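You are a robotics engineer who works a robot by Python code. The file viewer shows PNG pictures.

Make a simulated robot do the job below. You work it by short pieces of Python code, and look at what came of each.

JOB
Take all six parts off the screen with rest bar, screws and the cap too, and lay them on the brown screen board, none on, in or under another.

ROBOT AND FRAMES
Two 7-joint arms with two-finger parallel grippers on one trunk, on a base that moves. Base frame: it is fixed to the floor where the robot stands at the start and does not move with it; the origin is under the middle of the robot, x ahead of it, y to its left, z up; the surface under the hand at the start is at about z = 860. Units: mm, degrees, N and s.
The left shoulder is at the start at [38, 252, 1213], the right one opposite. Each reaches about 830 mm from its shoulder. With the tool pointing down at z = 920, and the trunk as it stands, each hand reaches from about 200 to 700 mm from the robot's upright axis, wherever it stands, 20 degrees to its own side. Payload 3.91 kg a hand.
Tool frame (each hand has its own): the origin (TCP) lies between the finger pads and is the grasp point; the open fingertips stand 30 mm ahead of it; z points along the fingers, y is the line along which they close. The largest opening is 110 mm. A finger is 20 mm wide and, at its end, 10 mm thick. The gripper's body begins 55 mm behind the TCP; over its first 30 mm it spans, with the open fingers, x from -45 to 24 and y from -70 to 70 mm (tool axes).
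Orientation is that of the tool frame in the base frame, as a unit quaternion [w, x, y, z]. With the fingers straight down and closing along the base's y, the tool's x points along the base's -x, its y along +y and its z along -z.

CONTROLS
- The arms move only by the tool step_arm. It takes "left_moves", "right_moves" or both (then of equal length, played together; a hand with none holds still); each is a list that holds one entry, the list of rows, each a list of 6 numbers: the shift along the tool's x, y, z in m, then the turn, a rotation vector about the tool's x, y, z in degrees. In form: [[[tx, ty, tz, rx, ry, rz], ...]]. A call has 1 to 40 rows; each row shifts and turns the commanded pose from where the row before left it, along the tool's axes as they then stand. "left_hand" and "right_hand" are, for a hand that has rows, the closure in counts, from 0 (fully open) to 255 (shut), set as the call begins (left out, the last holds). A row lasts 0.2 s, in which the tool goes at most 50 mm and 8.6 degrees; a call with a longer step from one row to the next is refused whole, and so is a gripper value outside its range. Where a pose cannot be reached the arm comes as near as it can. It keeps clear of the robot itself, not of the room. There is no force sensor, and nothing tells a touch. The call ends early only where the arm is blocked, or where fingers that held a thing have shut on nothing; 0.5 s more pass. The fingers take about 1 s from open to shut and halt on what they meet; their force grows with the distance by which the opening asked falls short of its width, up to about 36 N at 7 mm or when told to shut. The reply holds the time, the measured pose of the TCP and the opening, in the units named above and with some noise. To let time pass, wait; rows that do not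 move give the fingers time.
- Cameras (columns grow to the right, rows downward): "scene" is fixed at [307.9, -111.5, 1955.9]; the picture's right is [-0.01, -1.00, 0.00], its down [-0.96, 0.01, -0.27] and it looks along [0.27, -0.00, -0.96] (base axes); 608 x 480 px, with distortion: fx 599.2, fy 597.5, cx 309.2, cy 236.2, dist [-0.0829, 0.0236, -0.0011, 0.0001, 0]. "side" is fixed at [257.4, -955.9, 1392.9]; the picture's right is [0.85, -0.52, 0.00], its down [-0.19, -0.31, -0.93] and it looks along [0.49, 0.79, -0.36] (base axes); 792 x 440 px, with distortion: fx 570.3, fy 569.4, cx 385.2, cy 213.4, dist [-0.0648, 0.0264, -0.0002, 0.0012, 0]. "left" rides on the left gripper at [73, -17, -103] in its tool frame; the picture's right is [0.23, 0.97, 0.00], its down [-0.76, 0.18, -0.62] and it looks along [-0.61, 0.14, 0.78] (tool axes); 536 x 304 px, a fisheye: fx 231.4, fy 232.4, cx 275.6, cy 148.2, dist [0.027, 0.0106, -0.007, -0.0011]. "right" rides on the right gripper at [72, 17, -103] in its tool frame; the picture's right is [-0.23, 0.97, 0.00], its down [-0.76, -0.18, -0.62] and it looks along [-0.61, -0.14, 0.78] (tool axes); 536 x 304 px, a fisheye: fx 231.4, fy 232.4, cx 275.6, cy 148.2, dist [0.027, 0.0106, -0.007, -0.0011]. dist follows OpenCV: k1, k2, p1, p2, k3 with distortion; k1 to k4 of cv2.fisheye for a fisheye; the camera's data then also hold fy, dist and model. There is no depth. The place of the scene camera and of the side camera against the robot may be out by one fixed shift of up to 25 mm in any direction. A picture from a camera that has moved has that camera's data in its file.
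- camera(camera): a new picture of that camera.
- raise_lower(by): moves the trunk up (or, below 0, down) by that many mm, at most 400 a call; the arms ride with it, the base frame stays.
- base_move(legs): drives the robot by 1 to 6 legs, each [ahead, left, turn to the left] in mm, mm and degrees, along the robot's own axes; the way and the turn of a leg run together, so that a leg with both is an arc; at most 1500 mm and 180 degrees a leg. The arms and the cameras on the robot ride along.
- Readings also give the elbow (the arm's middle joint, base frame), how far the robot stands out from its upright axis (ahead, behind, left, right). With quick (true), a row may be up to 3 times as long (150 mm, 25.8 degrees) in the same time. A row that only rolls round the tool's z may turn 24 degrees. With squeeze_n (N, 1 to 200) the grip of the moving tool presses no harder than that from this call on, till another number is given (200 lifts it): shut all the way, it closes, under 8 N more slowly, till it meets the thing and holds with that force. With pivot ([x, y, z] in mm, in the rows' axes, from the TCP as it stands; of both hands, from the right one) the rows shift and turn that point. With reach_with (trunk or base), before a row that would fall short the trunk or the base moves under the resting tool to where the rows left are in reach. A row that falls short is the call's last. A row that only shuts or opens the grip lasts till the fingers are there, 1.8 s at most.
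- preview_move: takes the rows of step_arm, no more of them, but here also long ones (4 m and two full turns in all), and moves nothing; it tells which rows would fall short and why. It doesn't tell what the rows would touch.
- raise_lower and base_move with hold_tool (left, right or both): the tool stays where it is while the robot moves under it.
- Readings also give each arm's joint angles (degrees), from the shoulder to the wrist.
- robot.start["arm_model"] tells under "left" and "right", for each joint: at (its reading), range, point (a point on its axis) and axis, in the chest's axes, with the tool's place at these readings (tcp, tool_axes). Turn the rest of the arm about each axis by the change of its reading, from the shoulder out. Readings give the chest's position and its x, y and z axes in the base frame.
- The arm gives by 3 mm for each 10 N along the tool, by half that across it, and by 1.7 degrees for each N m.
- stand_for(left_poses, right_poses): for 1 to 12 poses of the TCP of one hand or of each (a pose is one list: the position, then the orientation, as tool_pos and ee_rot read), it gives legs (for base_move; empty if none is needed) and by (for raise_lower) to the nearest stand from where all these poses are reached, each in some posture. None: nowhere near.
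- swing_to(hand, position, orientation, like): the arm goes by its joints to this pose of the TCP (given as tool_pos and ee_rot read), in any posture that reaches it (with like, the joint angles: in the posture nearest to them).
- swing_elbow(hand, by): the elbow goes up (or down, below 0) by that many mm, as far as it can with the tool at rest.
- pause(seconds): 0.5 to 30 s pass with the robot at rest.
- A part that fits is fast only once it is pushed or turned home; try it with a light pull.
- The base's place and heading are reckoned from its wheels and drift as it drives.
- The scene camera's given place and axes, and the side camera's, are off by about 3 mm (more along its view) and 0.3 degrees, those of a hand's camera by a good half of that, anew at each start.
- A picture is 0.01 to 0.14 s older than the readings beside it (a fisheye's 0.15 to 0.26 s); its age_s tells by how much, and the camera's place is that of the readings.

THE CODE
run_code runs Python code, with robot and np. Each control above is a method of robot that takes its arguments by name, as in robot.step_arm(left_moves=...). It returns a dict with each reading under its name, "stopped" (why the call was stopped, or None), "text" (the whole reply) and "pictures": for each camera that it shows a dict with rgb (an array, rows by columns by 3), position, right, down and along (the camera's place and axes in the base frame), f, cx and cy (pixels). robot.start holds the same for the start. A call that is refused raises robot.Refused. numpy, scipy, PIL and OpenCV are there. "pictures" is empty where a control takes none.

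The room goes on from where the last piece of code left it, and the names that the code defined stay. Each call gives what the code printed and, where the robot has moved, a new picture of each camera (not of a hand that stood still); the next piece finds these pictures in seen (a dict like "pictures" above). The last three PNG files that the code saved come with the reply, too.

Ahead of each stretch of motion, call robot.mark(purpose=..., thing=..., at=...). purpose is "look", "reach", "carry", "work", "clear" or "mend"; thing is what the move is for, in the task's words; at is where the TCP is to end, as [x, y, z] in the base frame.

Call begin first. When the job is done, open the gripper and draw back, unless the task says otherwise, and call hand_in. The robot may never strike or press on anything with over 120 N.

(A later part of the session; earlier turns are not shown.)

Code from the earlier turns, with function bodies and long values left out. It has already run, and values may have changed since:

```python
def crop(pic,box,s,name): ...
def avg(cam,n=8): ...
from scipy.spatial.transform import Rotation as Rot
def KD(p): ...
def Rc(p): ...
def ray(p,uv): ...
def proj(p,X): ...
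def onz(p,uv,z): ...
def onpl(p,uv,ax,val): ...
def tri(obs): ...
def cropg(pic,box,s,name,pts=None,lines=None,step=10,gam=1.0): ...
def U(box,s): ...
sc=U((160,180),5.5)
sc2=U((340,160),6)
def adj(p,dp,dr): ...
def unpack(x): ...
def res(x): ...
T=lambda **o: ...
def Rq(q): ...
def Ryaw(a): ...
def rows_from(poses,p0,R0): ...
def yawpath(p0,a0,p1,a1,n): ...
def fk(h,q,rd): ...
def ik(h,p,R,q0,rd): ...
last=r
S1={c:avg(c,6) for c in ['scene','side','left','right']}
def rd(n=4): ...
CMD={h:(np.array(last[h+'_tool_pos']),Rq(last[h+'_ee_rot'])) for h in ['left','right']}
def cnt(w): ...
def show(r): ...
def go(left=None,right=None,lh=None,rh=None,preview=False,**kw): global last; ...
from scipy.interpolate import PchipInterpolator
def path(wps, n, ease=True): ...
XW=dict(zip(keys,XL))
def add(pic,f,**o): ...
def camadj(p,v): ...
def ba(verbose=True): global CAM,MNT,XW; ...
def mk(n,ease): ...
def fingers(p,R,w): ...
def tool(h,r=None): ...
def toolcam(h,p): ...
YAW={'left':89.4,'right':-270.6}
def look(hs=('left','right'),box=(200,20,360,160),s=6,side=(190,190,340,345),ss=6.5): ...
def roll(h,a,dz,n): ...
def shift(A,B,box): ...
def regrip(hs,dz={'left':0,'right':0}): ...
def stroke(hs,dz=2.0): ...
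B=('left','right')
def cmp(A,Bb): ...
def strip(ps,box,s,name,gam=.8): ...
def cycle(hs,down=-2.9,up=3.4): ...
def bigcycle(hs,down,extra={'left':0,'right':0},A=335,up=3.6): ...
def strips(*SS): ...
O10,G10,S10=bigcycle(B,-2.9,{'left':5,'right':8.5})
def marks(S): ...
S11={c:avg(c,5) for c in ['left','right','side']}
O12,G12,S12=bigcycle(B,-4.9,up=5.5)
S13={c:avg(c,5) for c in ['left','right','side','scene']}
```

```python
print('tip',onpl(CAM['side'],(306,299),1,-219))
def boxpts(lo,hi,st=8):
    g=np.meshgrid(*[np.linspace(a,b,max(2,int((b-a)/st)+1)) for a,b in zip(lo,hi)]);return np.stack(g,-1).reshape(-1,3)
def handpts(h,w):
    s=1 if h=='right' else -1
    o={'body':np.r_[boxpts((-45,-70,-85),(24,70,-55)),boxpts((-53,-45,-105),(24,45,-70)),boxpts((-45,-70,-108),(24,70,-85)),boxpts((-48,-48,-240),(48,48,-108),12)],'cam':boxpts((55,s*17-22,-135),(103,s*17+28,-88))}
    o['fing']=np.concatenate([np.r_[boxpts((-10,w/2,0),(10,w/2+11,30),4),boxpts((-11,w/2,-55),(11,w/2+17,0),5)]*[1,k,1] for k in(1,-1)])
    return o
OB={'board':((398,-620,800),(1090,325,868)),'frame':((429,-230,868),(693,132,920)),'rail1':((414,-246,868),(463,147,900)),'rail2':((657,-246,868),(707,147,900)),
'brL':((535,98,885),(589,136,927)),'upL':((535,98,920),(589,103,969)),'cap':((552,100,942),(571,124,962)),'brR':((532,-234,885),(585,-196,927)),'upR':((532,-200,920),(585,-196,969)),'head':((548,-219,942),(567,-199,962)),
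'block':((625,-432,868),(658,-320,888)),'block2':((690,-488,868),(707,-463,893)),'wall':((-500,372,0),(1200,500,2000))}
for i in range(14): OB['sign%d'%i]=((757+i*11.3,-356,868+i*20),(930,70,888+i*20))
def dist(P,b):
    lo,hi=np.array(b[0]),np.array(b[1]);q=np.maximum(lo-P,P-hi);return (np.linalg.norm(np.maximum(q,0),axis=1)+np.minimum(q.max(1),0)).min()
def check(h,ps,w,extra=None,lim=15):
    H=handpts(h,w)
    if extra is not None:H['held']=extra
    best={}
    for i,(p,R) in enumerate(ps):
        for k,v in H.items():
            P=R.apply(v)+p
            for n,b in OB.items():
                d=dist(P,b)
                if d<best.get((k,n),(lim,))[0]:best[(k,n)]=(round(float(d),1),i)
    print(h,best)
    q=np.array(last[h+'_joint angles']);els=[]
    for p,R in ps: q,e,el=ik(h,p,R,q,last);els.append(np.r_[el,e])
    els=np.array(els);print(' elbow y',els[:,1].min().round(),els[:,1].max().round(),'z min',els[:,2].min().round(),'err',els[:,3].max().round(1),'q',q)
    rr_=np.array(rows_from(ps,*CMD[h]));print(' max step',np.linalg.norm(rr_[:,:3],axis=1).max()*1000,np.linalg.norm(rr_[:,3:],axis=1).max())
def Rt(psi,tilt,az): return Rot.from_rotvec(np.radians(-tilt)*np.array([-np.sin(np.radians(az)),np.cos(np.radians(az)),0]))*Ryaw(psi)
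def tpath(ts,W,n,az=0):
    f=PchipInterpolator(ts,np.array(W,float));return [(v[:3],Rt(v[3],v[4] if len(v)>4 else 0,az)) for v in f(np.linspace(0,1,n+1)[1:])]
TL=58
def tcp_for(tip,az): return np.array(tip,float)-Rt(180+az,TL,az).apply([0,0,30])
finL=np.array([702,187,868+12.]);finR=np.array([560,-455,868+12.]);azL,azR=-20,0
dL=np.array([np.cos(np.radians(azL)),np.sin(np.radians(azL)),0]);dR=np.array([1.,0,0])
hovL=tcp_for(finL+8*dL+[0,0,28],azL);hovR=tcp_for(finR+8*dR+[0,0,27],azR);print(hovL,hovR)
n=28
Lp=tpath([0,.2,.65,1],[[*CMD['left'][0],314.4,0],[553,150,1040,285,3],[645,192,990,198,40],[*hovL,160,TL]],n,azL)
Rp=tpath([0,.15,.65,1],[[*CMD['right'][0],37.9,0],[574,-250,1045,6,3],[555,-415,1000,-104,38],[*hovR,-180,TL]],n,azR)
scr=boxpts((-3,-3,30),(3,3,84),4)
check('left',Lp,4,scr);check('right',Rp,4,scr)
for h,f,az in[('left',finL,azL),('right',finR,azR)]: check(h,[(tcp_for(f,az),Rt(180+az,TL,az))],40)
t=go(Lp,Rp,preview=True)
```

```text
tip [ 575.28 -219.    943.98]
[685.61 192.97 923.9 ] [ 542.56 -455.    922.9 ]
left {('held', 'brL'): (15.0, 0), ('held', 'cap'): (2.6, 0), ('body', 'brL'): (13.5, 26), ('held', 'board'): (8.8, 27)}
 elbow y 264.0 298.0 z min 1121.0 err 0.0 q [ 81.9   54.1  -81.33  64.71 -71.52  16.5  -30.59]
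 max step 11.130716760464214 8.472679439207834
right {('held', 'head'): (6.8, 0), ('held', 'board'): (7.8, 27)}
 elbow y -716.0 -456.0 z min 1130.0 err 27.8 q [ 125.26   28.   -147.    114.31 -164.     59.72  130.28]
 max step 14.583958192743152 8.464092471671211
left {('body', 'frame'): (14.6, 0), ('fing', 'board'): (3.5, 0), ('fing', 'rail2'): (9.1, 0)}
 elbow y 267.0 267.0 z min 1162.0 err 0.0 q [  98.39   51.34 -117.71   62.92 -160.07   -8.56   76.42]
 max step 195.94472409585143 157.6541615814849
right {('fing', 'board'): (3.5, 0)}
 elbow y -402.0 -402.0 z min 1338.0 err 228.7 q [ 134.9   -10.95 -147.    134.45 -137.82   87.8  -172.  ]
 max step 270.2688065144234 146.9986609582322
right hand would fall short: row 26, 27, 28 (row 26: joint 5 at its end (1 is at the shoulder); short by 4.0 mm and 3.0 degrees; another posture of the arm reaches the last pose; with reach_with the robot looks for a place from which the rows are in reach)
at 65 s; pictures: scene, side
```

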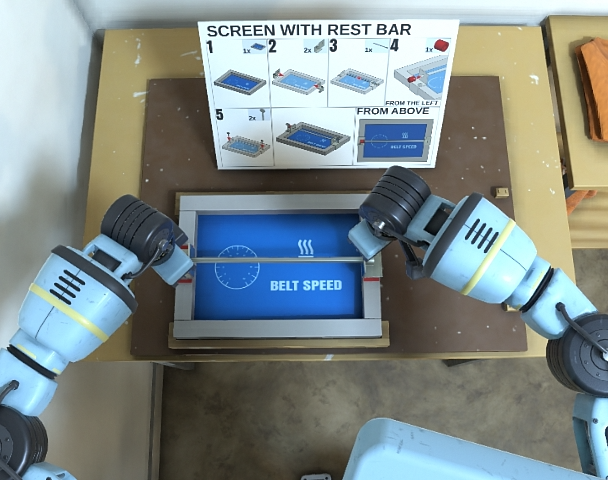

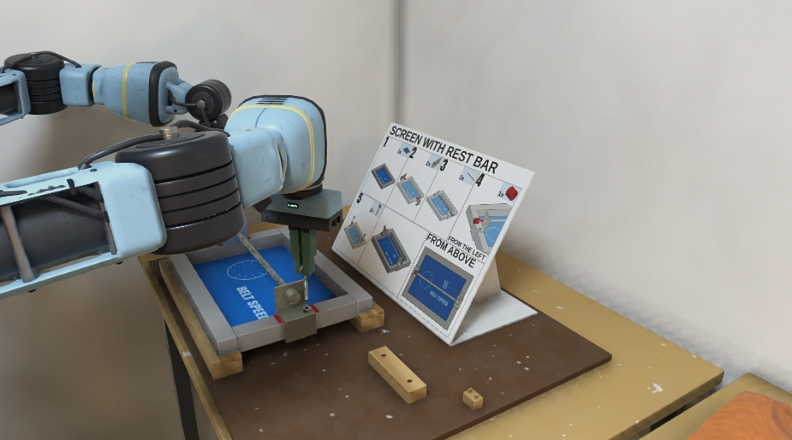

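```python
TL=53;azL,azR=-20,35
finL=np.array([704,189,868+11.]);finR=np.array([553,-458,868+11.])
dR=np.array([np.cos(np.radians(azR)),np.sin(np.radians(azR)),0])
hovL=tcp_for(finL+11*dL+[0,0,32],azL);hovR=tcp_for(finR+11*dR+[0,0,30],azR);print(hovL,hovR)
n=25
Lp=tpath([0,.2,.65,1],[[*CMD['left'][0],314.4,0],[549,150,1042,285,2],[645,192,995,205,36],[*hovL,160,TL]],n,azL)
Rp=tpath([0,.15,.65,1],[[*CMD['right'][0],37.9,0],[575,-250,1045,11,2],[555,-425,1000,-81,35],[*hovR,azR-180,TL]],n,azR)
def down(f,d,az,hov): return [(p,Rt(180+az,TL,az)) for p in [hov-[0,0,5],hov-[0,0,10]-1*d,hov-[0,0,16]-5*d,hov-[0,0,22]-8*d,tcp_for(f+d+[0,0,4],az),tcp_for(f,az)]]
DL,DR=down(finL,dL,azL,hovL),down(finR,dR,azR,hovR)
check('left',Lp,4,scr);check('right',Rp,4,scr)
check('left',Lp+DL,40);check('right',Rp+DR,40)
t=go(Lp+DL,Rp+DR,preview=True)
```

```text
[691.82 193.43 929.05] [ 542.38 -465.43  927.05]
left {('held', 'cap'): (3.2, 0), ('held', 'board'): (8.1, 24)}
 elbow y 265.0 293.0 z min 1134.0 err 0.0 q [ 86.96  52.54 -85.8   62.21 -74.95  21.96 -24.89]
 max step 12.995107990315564 8.473400954685866
right {('held', 'head'): (7.2, 0), ('held', 'board'): (6.1, 24)}
 elbow y -755.0 -456.0 z min 1121.0 err 0.0 q [  77.54   60.61  -82.34  108.03 -133.96   26.68   29.73]
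 max step 17.4410731541118 8.08777624980212
left {('fing', 'rail2'): (9.3, 27), ('fing', 'board'): (3.0, 30)}
 elbow y 265.0 293.0 z min 1118.0 err 0.0 q [ 82.22  52.23 -83.61  61.11 -72.01  19.62 -29.97]
 max step 12.995107990315564 8.473400954685866
right {('fing', 'board'): (3.0, 30)}
 elbow y -756.0 -456.0 z min 1108.0 err 0.0 q [  73.1    60.63  -81.97  106.54 -138.55   23.5    31.37]
 max step 17.4410731541118 8.08777624980212
every row is in reach
at 65 s; pictures: scene, side
```

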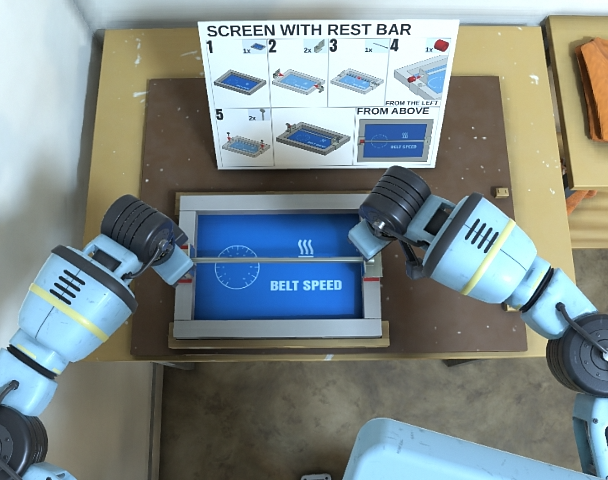

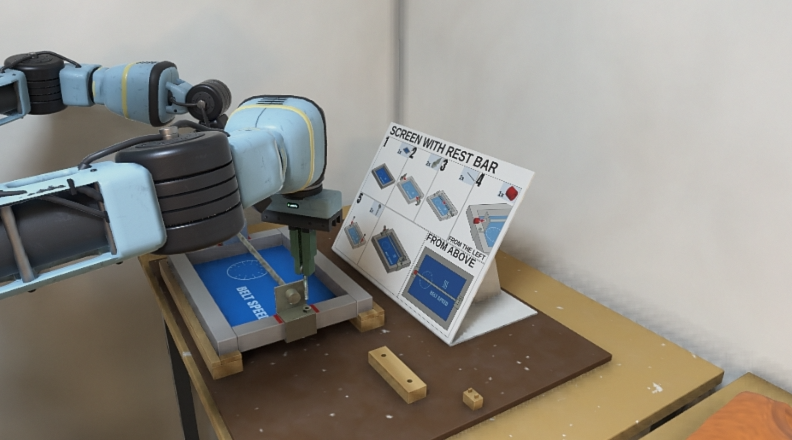

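```python
robot.mark(purpose='carry',thing='screws',at=[float(v) for v in DL[-1][0]])
r=go(Lp,Rp);print(r['stands out'],r['chest position'])
S14={c:avg(c,5) for c in ['left','right','side','scene']}
def fx(c,S): return {**CAM[c],'rgb':S[c]['rgb']}
def hc(h,S): return camadj(S[h],MNT[h])
LM=np.array(list(XW.values()))
cropg(hc('left',S14),(130,0,420,200),4,'a.png',pts=LM,step=20,gam=.8)
cropg(hc('right',S14),(130,0,420,200),4,'b.png',pts=LM,step=20,gam=.8)
```

```text
left [689.5 193.9 929.5] dev [-2.32  0.47  0.45] rot [-0.02  0.03 -0.1 ] w 2.5 q [87.4, 52.9, -86.6, 62.6, -74.5, 21.7, -24.9] el [254.2, 269.4, 1137.8]
right [ 541.4 -464.9  929.8] dev [-0.98  0.53  2.75] rot [ 0.14 -0.14 -0.22] w 3.8 q [79.9, 60.5, -85.1, 108.1, -135.7, 26.1, 32.7] el [200.6, -755.1, 1125.3]
t 70.1 stopped None
[718.0, 280.0, 568.0, 596.0] [19.3, -226.0, 1218.4]
at 70 s; pictures: scene, right, left, side, a.png, b.png
```

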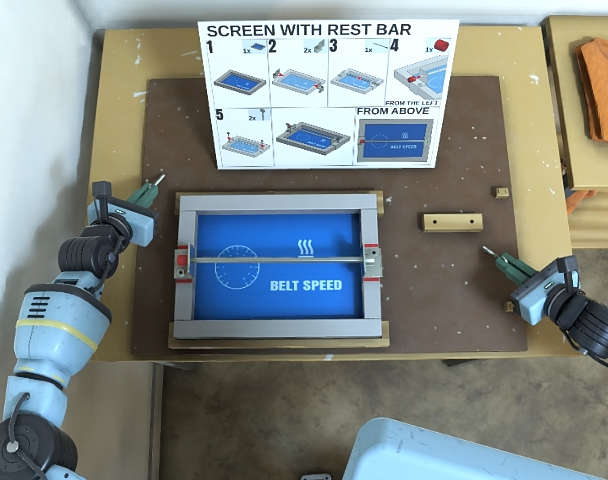

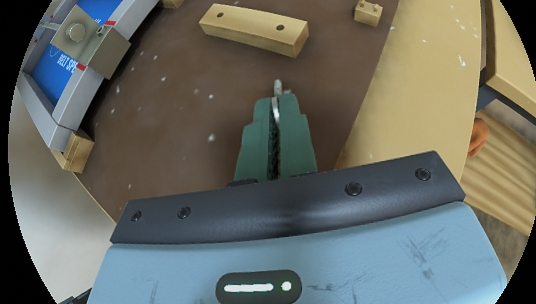

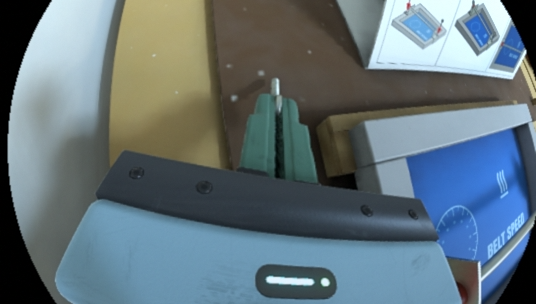

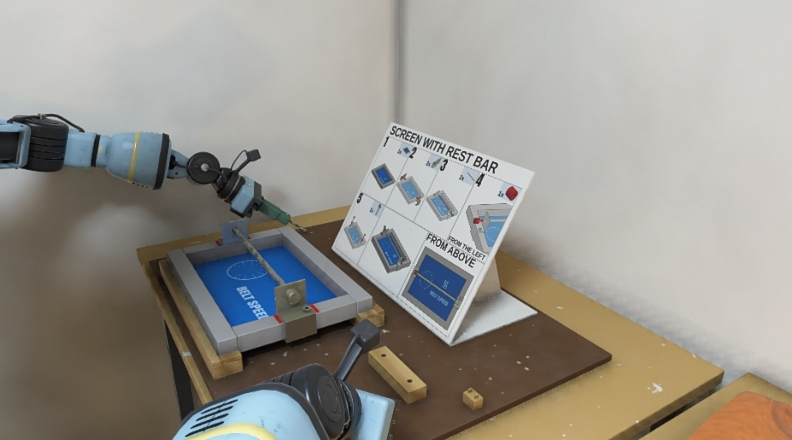

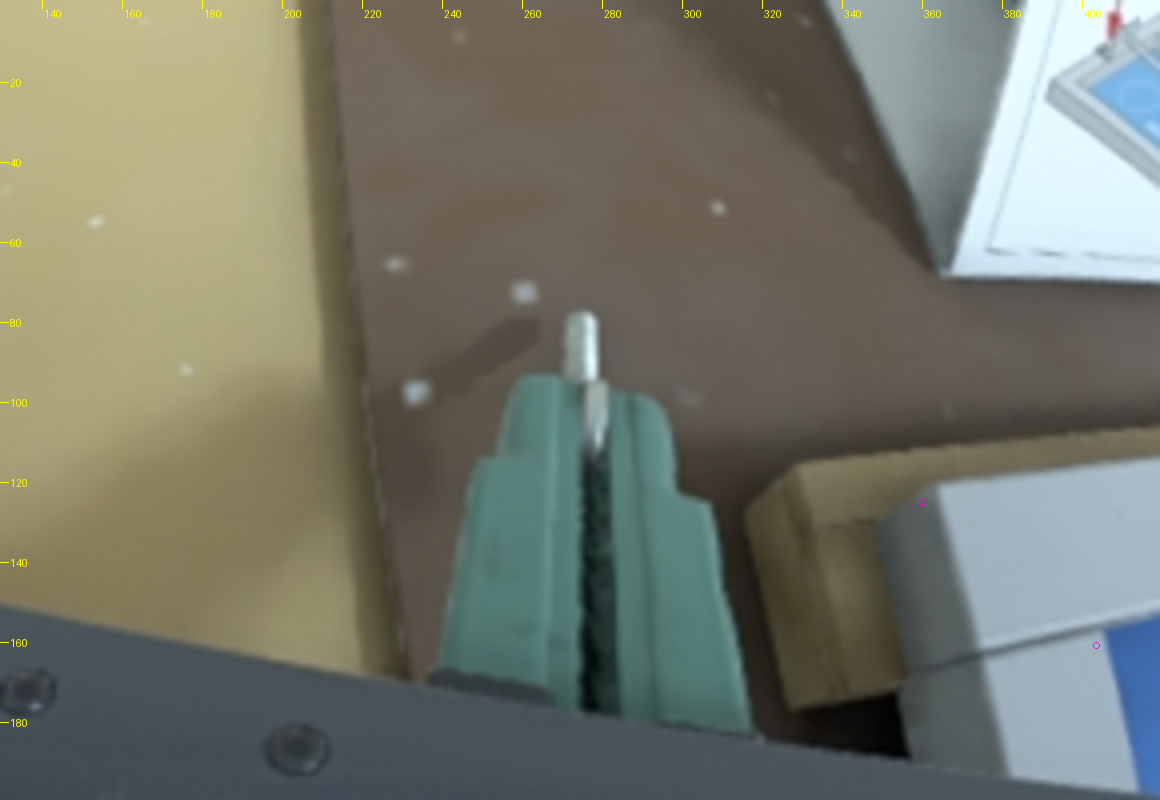

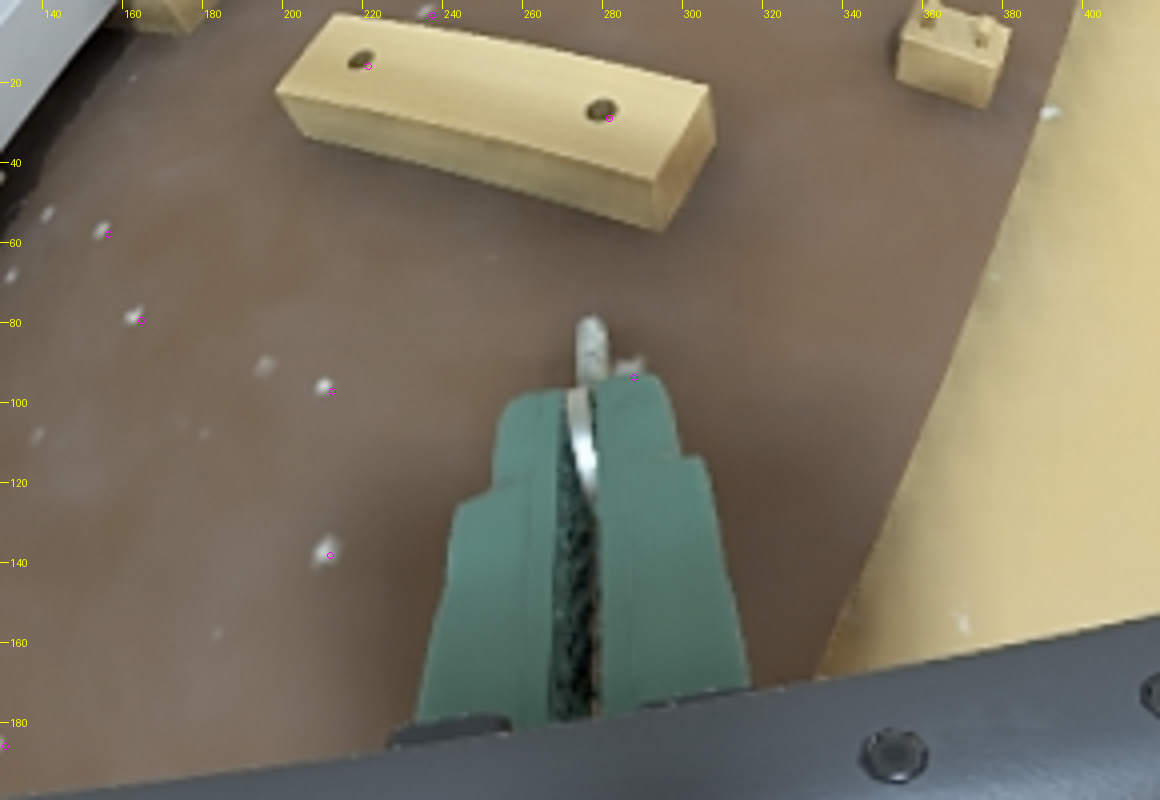

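```python
cropg(S14['scene'],(470,230,570,340),9,'a.png')
cropg(S1['right'],(215,62,255,100),18,'b.png',step=5)
print([onz(CAM['right1'],p,888) for p in [(228,77),(238,75),(230,86),(240,84)]])
print(onz(CAM['scene'],(507,302),888),onz(CAM['scene'],(508,311),888))
OB['block3']=((468,-488,868),(490,-458,895))
check('right',DR,40)
print(toolcam('left',S14['left'])[0],toolcam('right',S14['right'])[0])
print('left edge',[onz(hc('left',S14),p,868) for p in [(214,20),(219,80),(225,130)]], onz(hc('left',S14),(365,68),868))
```

```text
[array([ 468.85, -481.5 ,  888.  ]), array([ 470.25, -461.24,  888.  ]), array([ 488.05, -483.95,  888.  ]), array([ 489.32, -463.29,  888.  ])]
[ 485.9  -461.67  888.  ] [ 469.44 -461.79  888.  ]
right {('body', 'block3'): (7.7, 5), ('fing', 'board'): (3.0, 5), ('fing', 'block3'): (7.4, 5)}
 elbow y -756.0 -754.0 z min 1114.0 err 0.0 q [  75.47   60.77  -84.98  106.52 -139.89   22.67   33.74]
 max step 7.211102550927966 7.156248033292914e-15
[690.21 193.17 929.35] [ 542.12 -464.86  928.23]
left edge [array([839.28, 215.64, 868.  ]), array([765.75, 217.53, 868.  ]), array([718.71, 218.49, 868.  ])] [767.71  64.   868.  ]
at 70 s; pictures: a.png, b.png
```

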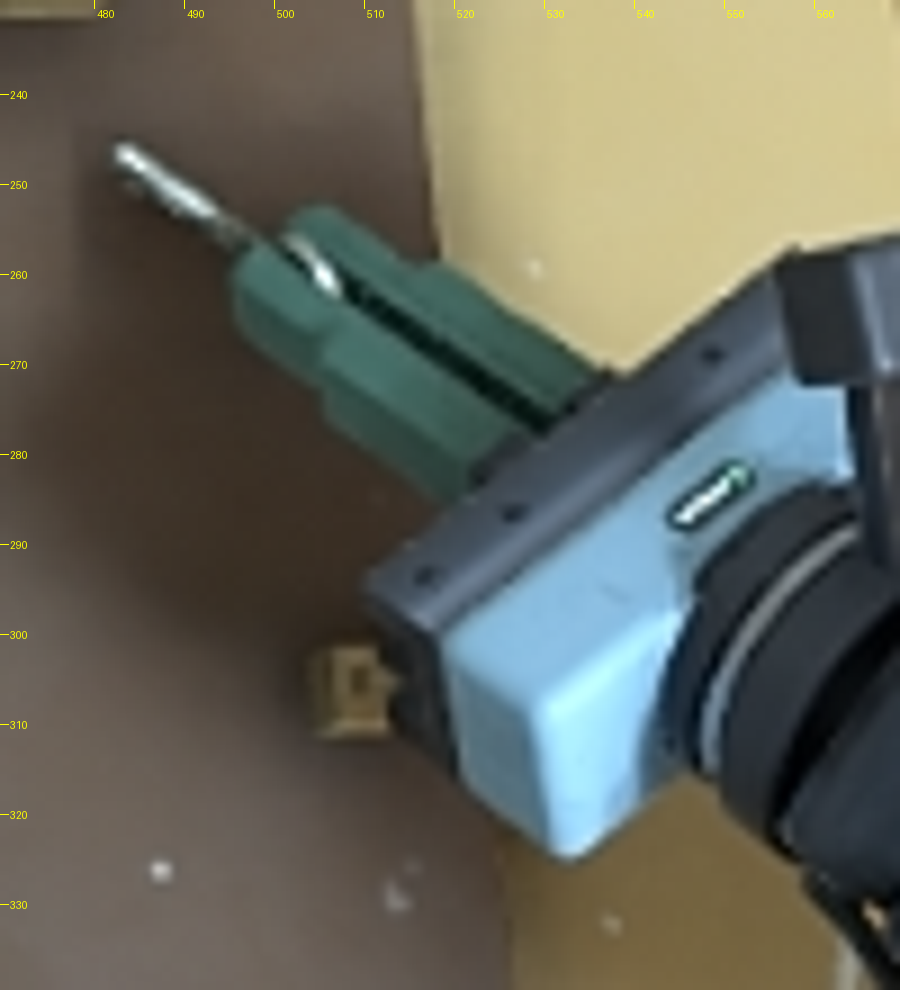

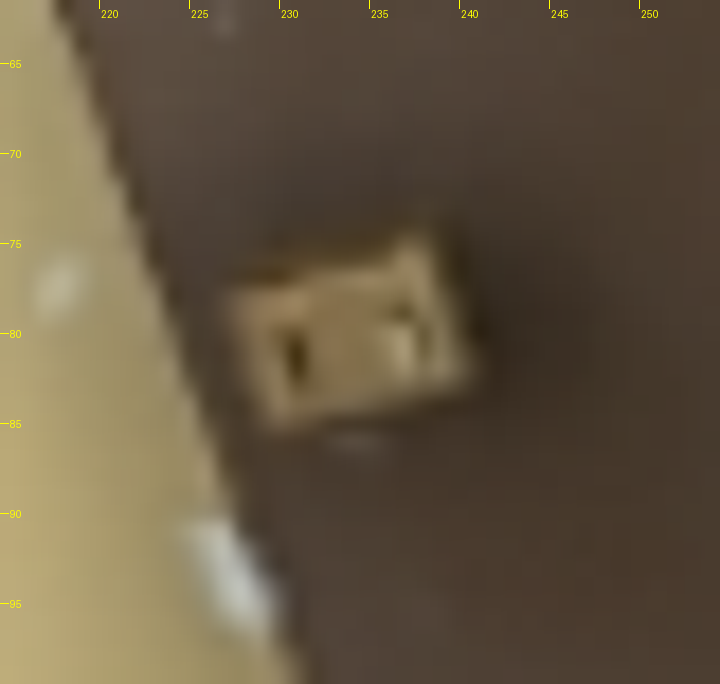

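```python
DL=[(p+[0,-4,0.5],R) for p,R in DL];DR=[(p+[5,1,0],R) for p,R in DR]
r=go(DL,DR,lh=255,rh=255,squeeze_n=8)
S15={c:avg(c,5) for c in ['left','right','side','scene']}
cropg(hc('left',S15),(190,30,370,170),6,'a.png',step=20,gam=.8)
cropg(hc('right',S15),(190,30,370,170),6,'b.png',pts=LM,step=20,gam=.8)
```

```text
left [679.  192.8 898.6] dev [-2.49 -0.39  1.05] rot [-0.26 -0.14  0.07] w 3.7 q [83.4, 52.7, -85.1, 62.4, -72.9, 18.9, -27.9] el [253.8, 268.6, 1118.0]
right [ 538.3 -470.   901.9] dev [-0.07  0.74  4.85] rot [ 0.28 -0.58 -0.25] w 4.7 q [77.1, 60.2, -86.1, 106.2, -141.0, 22.6, 35.6] el [198.5, -757.8, 1115.6]
t 71.7 stopped None
at 72 s; pictures: scene, right, left, side, a.png, b.png
```

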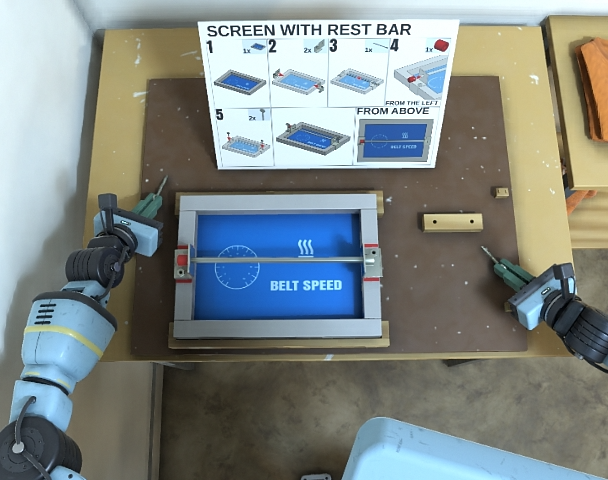

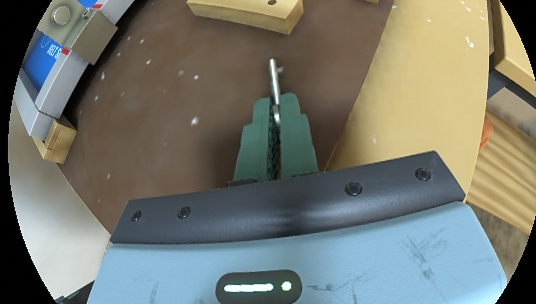

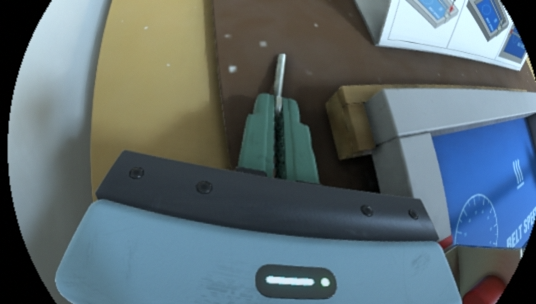

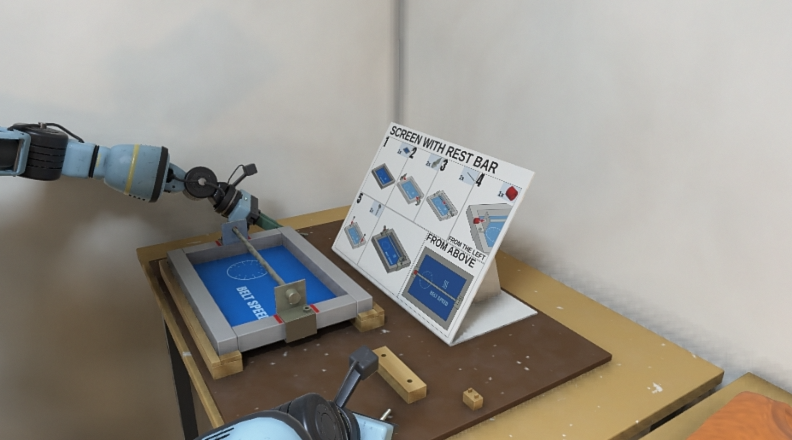

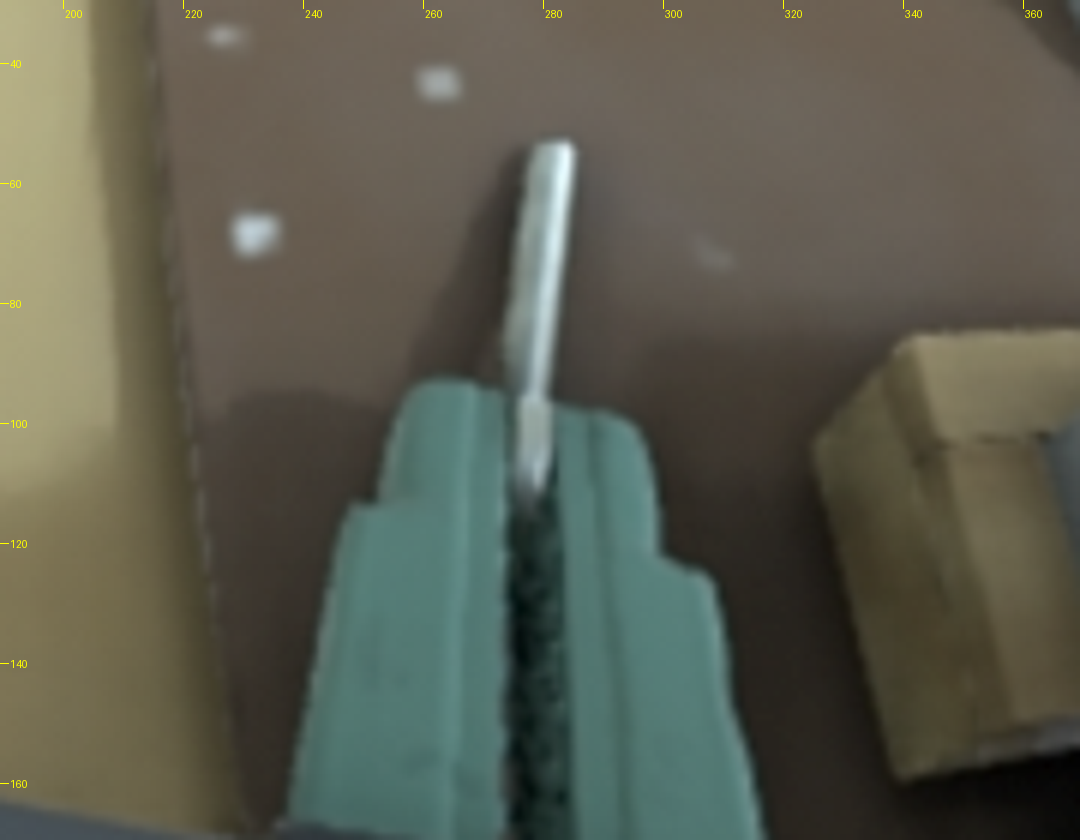

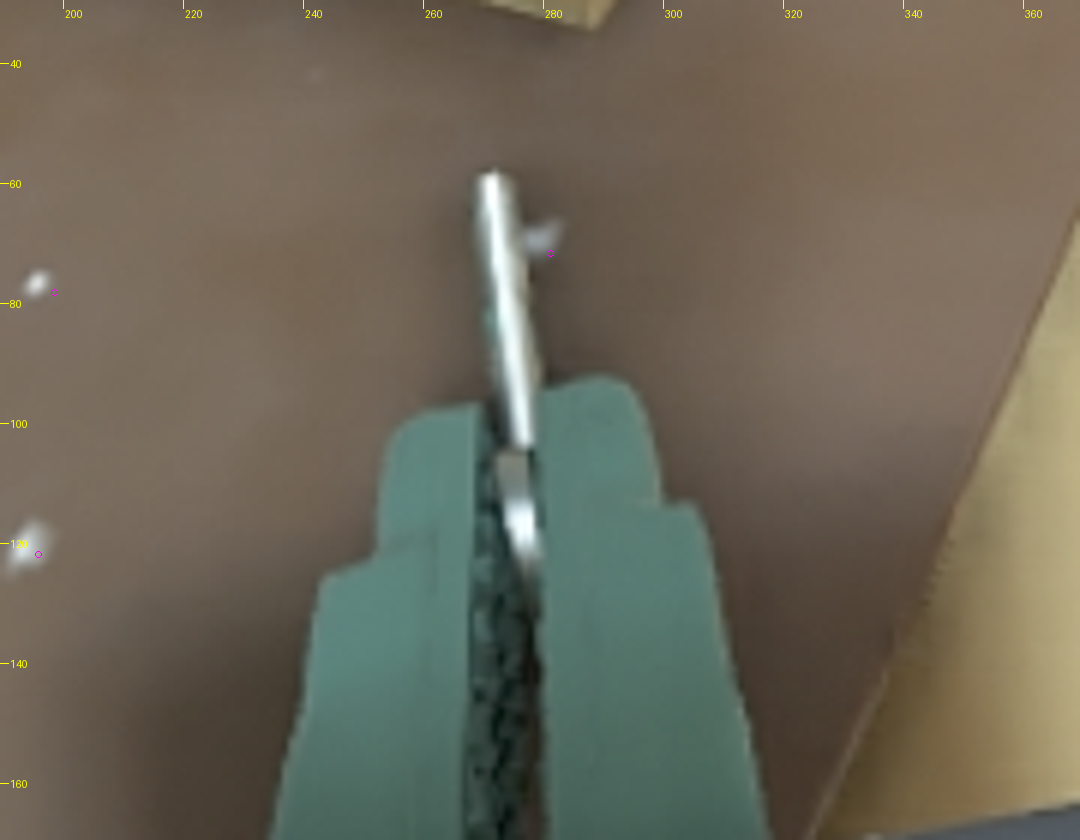

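```python
robot.mark(purpose='clear',thing='screws',at=[float(v) for v in CMD['left'][0]])
r=go([CMD['left']]*2,[CMD['right']]*2,lh=cnt(34),rh=cnt(34),squeeze_n=200)
S16={c:avg(c,5) for c in ['left','right','side','scene']}
cropg(hc('left',S16),(190,30,370,170),5,'a.png',step=20,gam=.8)
cropg(hc('right',S16),(190,30,370,170),5,'b.png',pts=LM,step=20,gam=.8)
cropg(fx('scene',S16),(160,225,400,295),6.5,'c.png',pts=LM)
```

```text
left [680.9 192.6 898.5] dev [-0.59 -0.59  0.95] rot [-0.26 -0.14  0.07] w 33.6 q [83.3, 52.6, -84.9, 62.1, -72.7, 19.0, -28.2] el [252.3, 269.1, 1116.6]
right [ 538.5 -468.9  899.7] dev [0.13 1.84 2.65] rot [-0.28 -0.   -0.27] w 34.3 q [77.6, 60.0, -86.5, 106.2, -140.4, 23.3, 35.2] el [200.1, -752.2, 1115.4]
t 72.4 stopped None
at 72 s; pictures: scene, right, left, side, a.png, b.png, c.png
```

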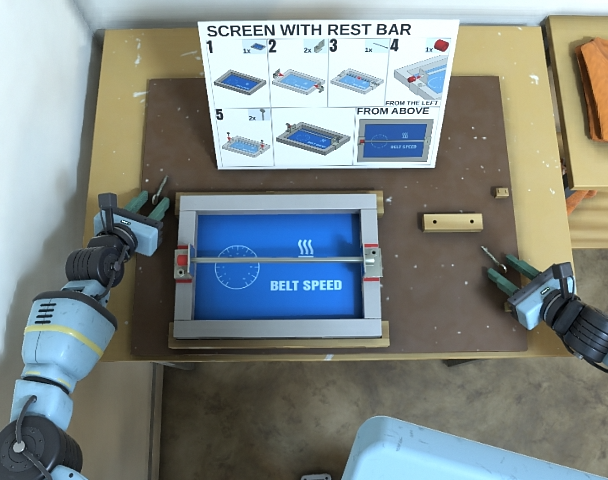

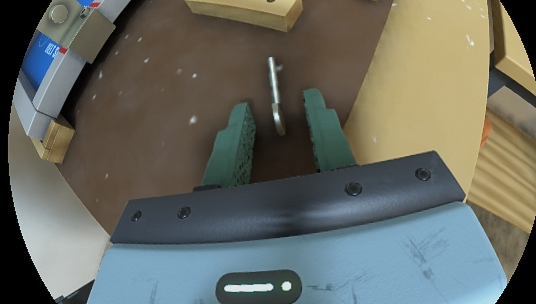

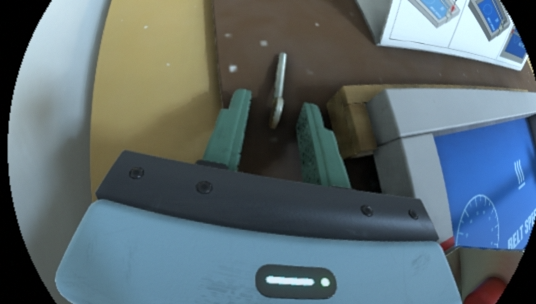

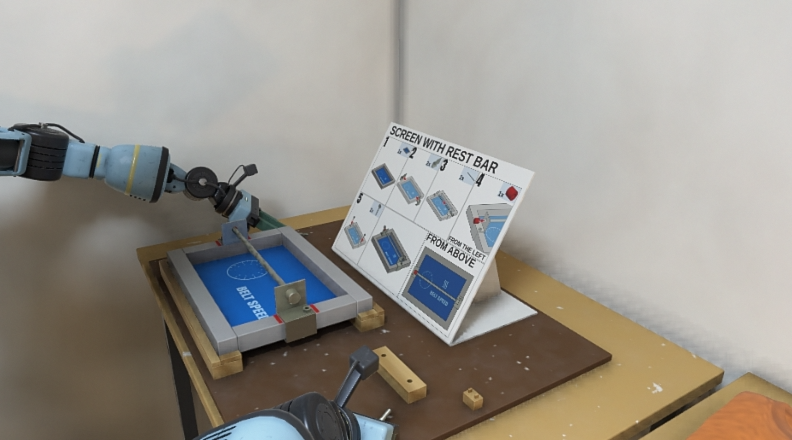

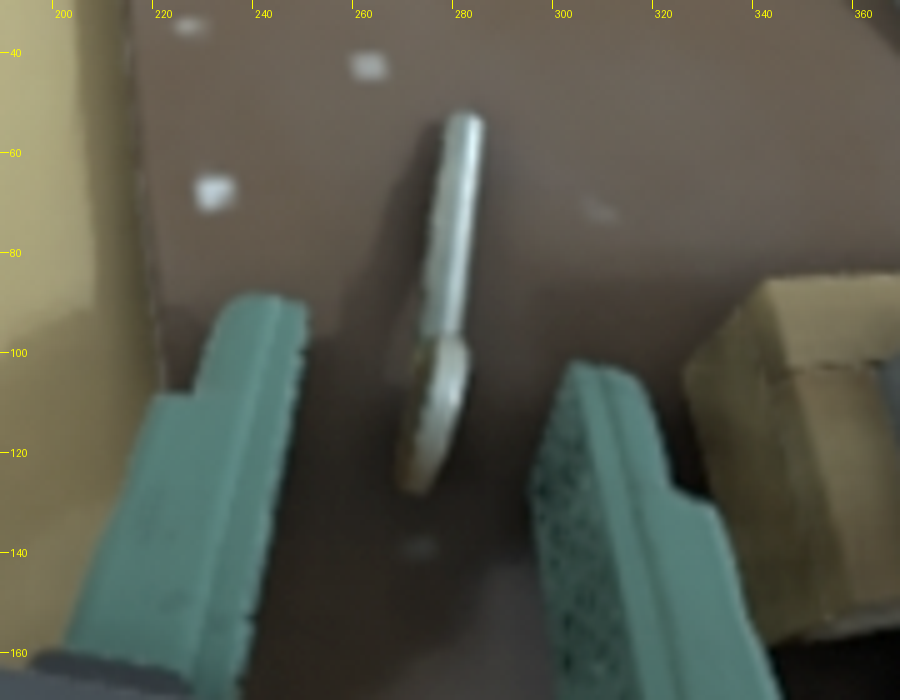

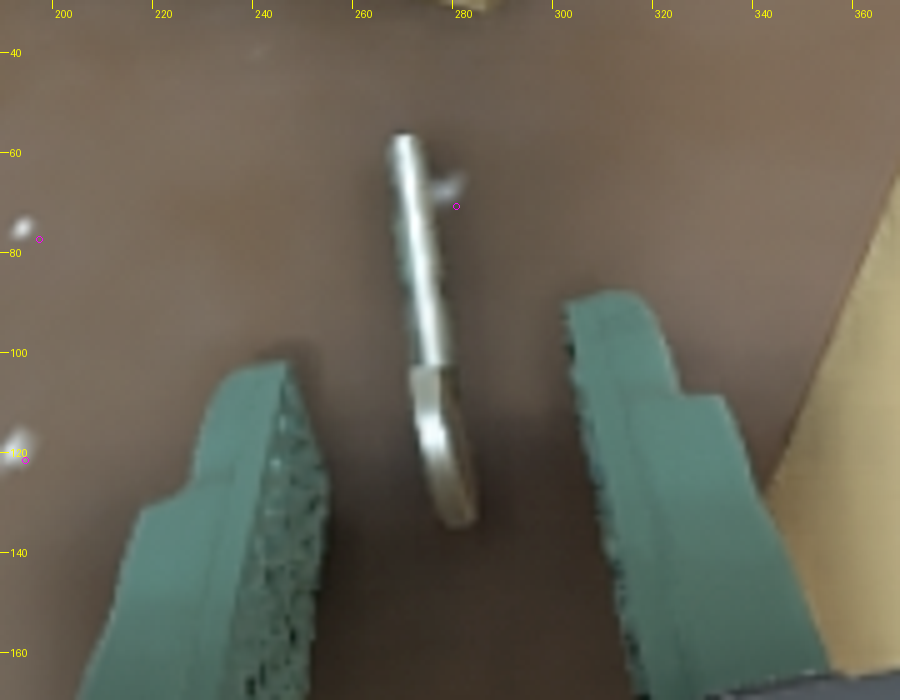

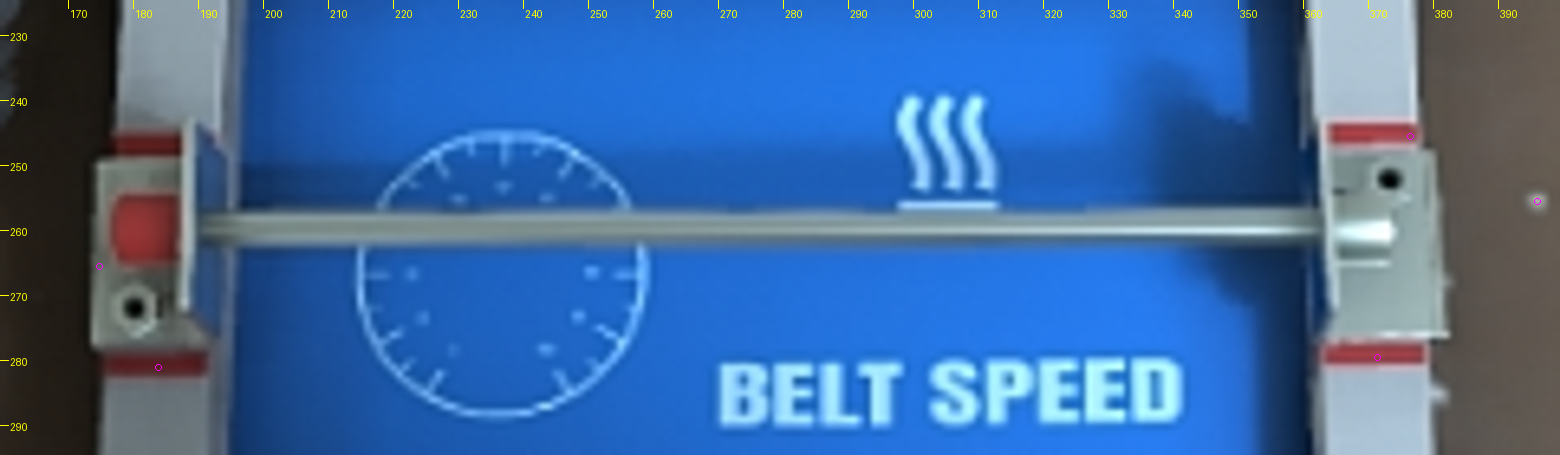

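```python
u=U((160,225),6.5)
for n_,p,z in [('cap outer',(110,229),952),('cap mid',(146,229),952),('upL far',(190,120),968),('upL near',(186,309),968),('head end',(1393,232),952),('upR far',(1324,120),968),('upR near',(1333,308),968),('bar l',(260,228),952),('bar r',(1280,226),952),('holeL',(135,308),927),('holeR',(1389,179),927)]: print(n_,onz(CAM['scene'],u(*p),z))
capG=np.array([561.5,115.5,975.]);headG=np.array([557,-213,975.]);PSI=-0.8
CMD['right']=(CMD['right'][0]+[0.3,0.3,1.3],CMD['right'][1]);CMD['left']=(CMD['left'][0]+[-.5,0,0],CMD['left'][1])
n=14
pL,pR=CMD['left'][0],CMD['right'][0]
Lp=tpath([0,.2,.6,1],[[*pL,160,TL],[*(pL+[-18,5,38]),156,TL-4],[602,172,1000,120,22],[*(capG+[0,0,29]),90+PSI,0]],n,azL)
Rp=tpath([0,.2,.6,1],[[*pR,-145,TL],[*(pR+[-8,-2,40]),-142,TL-4],[545,-335,1005,-115,22],[*(headG+[0,0,29]),-90+PSI,0]],n,azR)
check('left',Lp,34);check('right',Rp,34)
t=go(Lp,Rp,preview=True)
if 'every row' in t:
    robot.mark(purpose='reach',thing='cap and rest bar',at=[float(v) for v in capG])
    r=go(Lp,Rp)
    S17={c:avg(c,5) for c in ['left','right','side','scene']}
    for h,nm in [('left','a.png'),('right','b.png')]: cropg(hc(h,S17),(130,0,440,170),4.5,nm,pts=LM,lines=fingers(*tool(h)),step=20,gam=.8)
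    cropg(fx('side',S17),(190,190,340,345),6.5,'c.png',lines=fingers(*tool('left'))+fingers(*tool('right')),gam=.8)
```

```text
cap outer [563.03 124.47 952.  ]
cap mid [562.84 114.83 952.  ]
upL far [588.35 100.7  968.  ]
upL near [537.3  100.18 968.  ]
head end [ 554.79 -216.17  952.  ]
upR far [ 581.74 -197.73  968.  ]
upR near [ 531.14 -197.77  968.  ]
bar l [562.48  84.34 952.  ]
bar r [ 557.12 -186.29  952.  ]
holeL [546.86 122.49 927.  ]
holeR [ 575.52 -218.67  927.  ]
left {('fing', 'rail2'): (12.8, 0), ('fing', 'cap'): (9.2, 11), ('fing', 'upL'): (5.4, 13)}
 elbow y 251.0 298.0 z min 1132.0 err 0.0 q [112.04  48.48 -99.81  80.17 -86.12  83.89 -59.02]
 max step 19.194321453156924 9.676329103093614
right {('fing', 'head'): (13.9, 13), ('fing', 'upR'): (5.7, 13)}
 elbow y -763.0 -458.0 z min 1127.0 err 0.0 q [107.8    0.83 -93.57  59.67 -88.26  86.86 -30.93]
 max step 34.68765591787232 8.18253681159508
every row is in reach
Traceback (most recent call last):
  File "code38", line 14, in <module>
    r=go(Lp,Rp)
  File "code12", line 23, in go
    r=robot.step_arm(**a,**kw);CMD.update(ends);last=r;show(r)
Refused: row 6 steps farther than a row can; nothing moved
at 72 s; pictures: scene, side
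```

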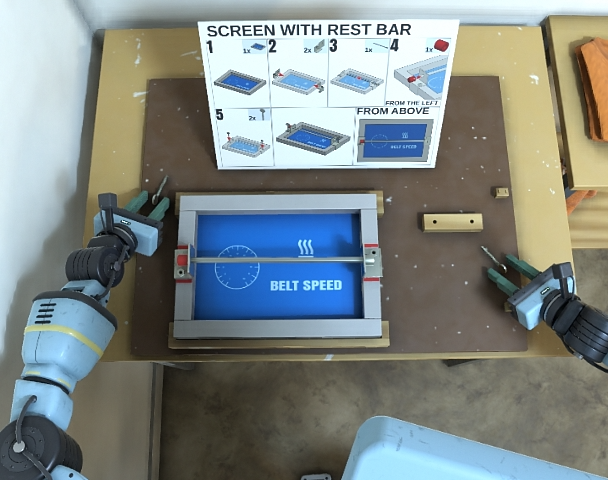

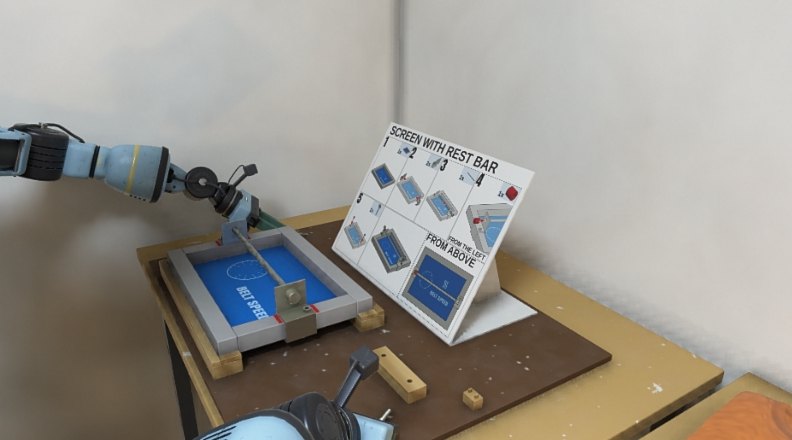

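```python
capG=np.array([562.8,115.5,975.]);headG=np.array([556.6,-212,975.]);PSI=-1.1
n=17
Lp=tpath([0,.18,.6,1],[[*pL,160,TL],[*(pL+[-18,5,38]),156,TL-4],[602,170,1002,120,22],[*(capG+[0,0,30]),90+PSI,0]],n,azL)
Rp=tpath([0,.18,.6,1],[[*pR,-145,TL],[*(pR+[-8,-2,40]),-142,TL-4],[545,-335,1005,-115,22],[*(headG+[0,0,30]),-90+PSI,0]],n,azR)
check('left',Lp,34);check('right',Rp,34)
r=go(Lp,Rp)
S17={c:avg(c,5) for c in ['left','right','side','scene']}
for h,nm in [('left','a.png'),('right','b.png')]: cropg(hc(h,S17),(130,0,440,170),4.5,nm,pts=LM,lines=fingers(*tool(h)),step=20,gam=.8)
cropg(fx('side',S17),(190,190,340,345),6.5,'c.png',lines=fingers(*tool('left'))+fingers(*tool('right')),gam=.8)
```

```text
left {('fing', 'rail2'): (12.4, 0), ('fing', 'cap'): (10.0, 13), ('fing', 'upL'): (6.3, 16)}
 elbow y 250.0 298.0 z min 1131.0 err 0.0 q [112.14  48.27 -99.83  79.78 -86.01  83.98 -59.52]
 max step 15.531286160039322 7.5139255407668815
right {('fing', 'head'): (14.5, 16), ('fing', 'upR'): (6.2, 16)}
 elbow y -763.0 -458.0 z min 1126.0 err 0.0 q [107.98   0.7  -93.7   59.64 -88.04  86.84 -30.55]
 max step 27.340926916980415 6.3508652112515875
left [ 561.6  115.3 1006. ] dev [-1.2 -0.2  1. ] rot [-0.24  0.25 -0.2 ] w 33.6 q [112.3, 48.1, -99.9, 79.5, -85.6, 84.1, -59.7] el [285.7, 253.7, 1225.8]
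right [ 555.6 -211.1 1006.3] dev [-1.   0.9  1.3] rot [-0.08  0.08 -0.36] w 34.3 q [108.5, 0.4, -94.6, 59.2, -87.0, 86.5, -30.4] el [368.1, -453.5, 1213.0]
t 76.3 stopped None
at 76 s; pictures: scene, right, left, side, a.png, b.png, c.png
```

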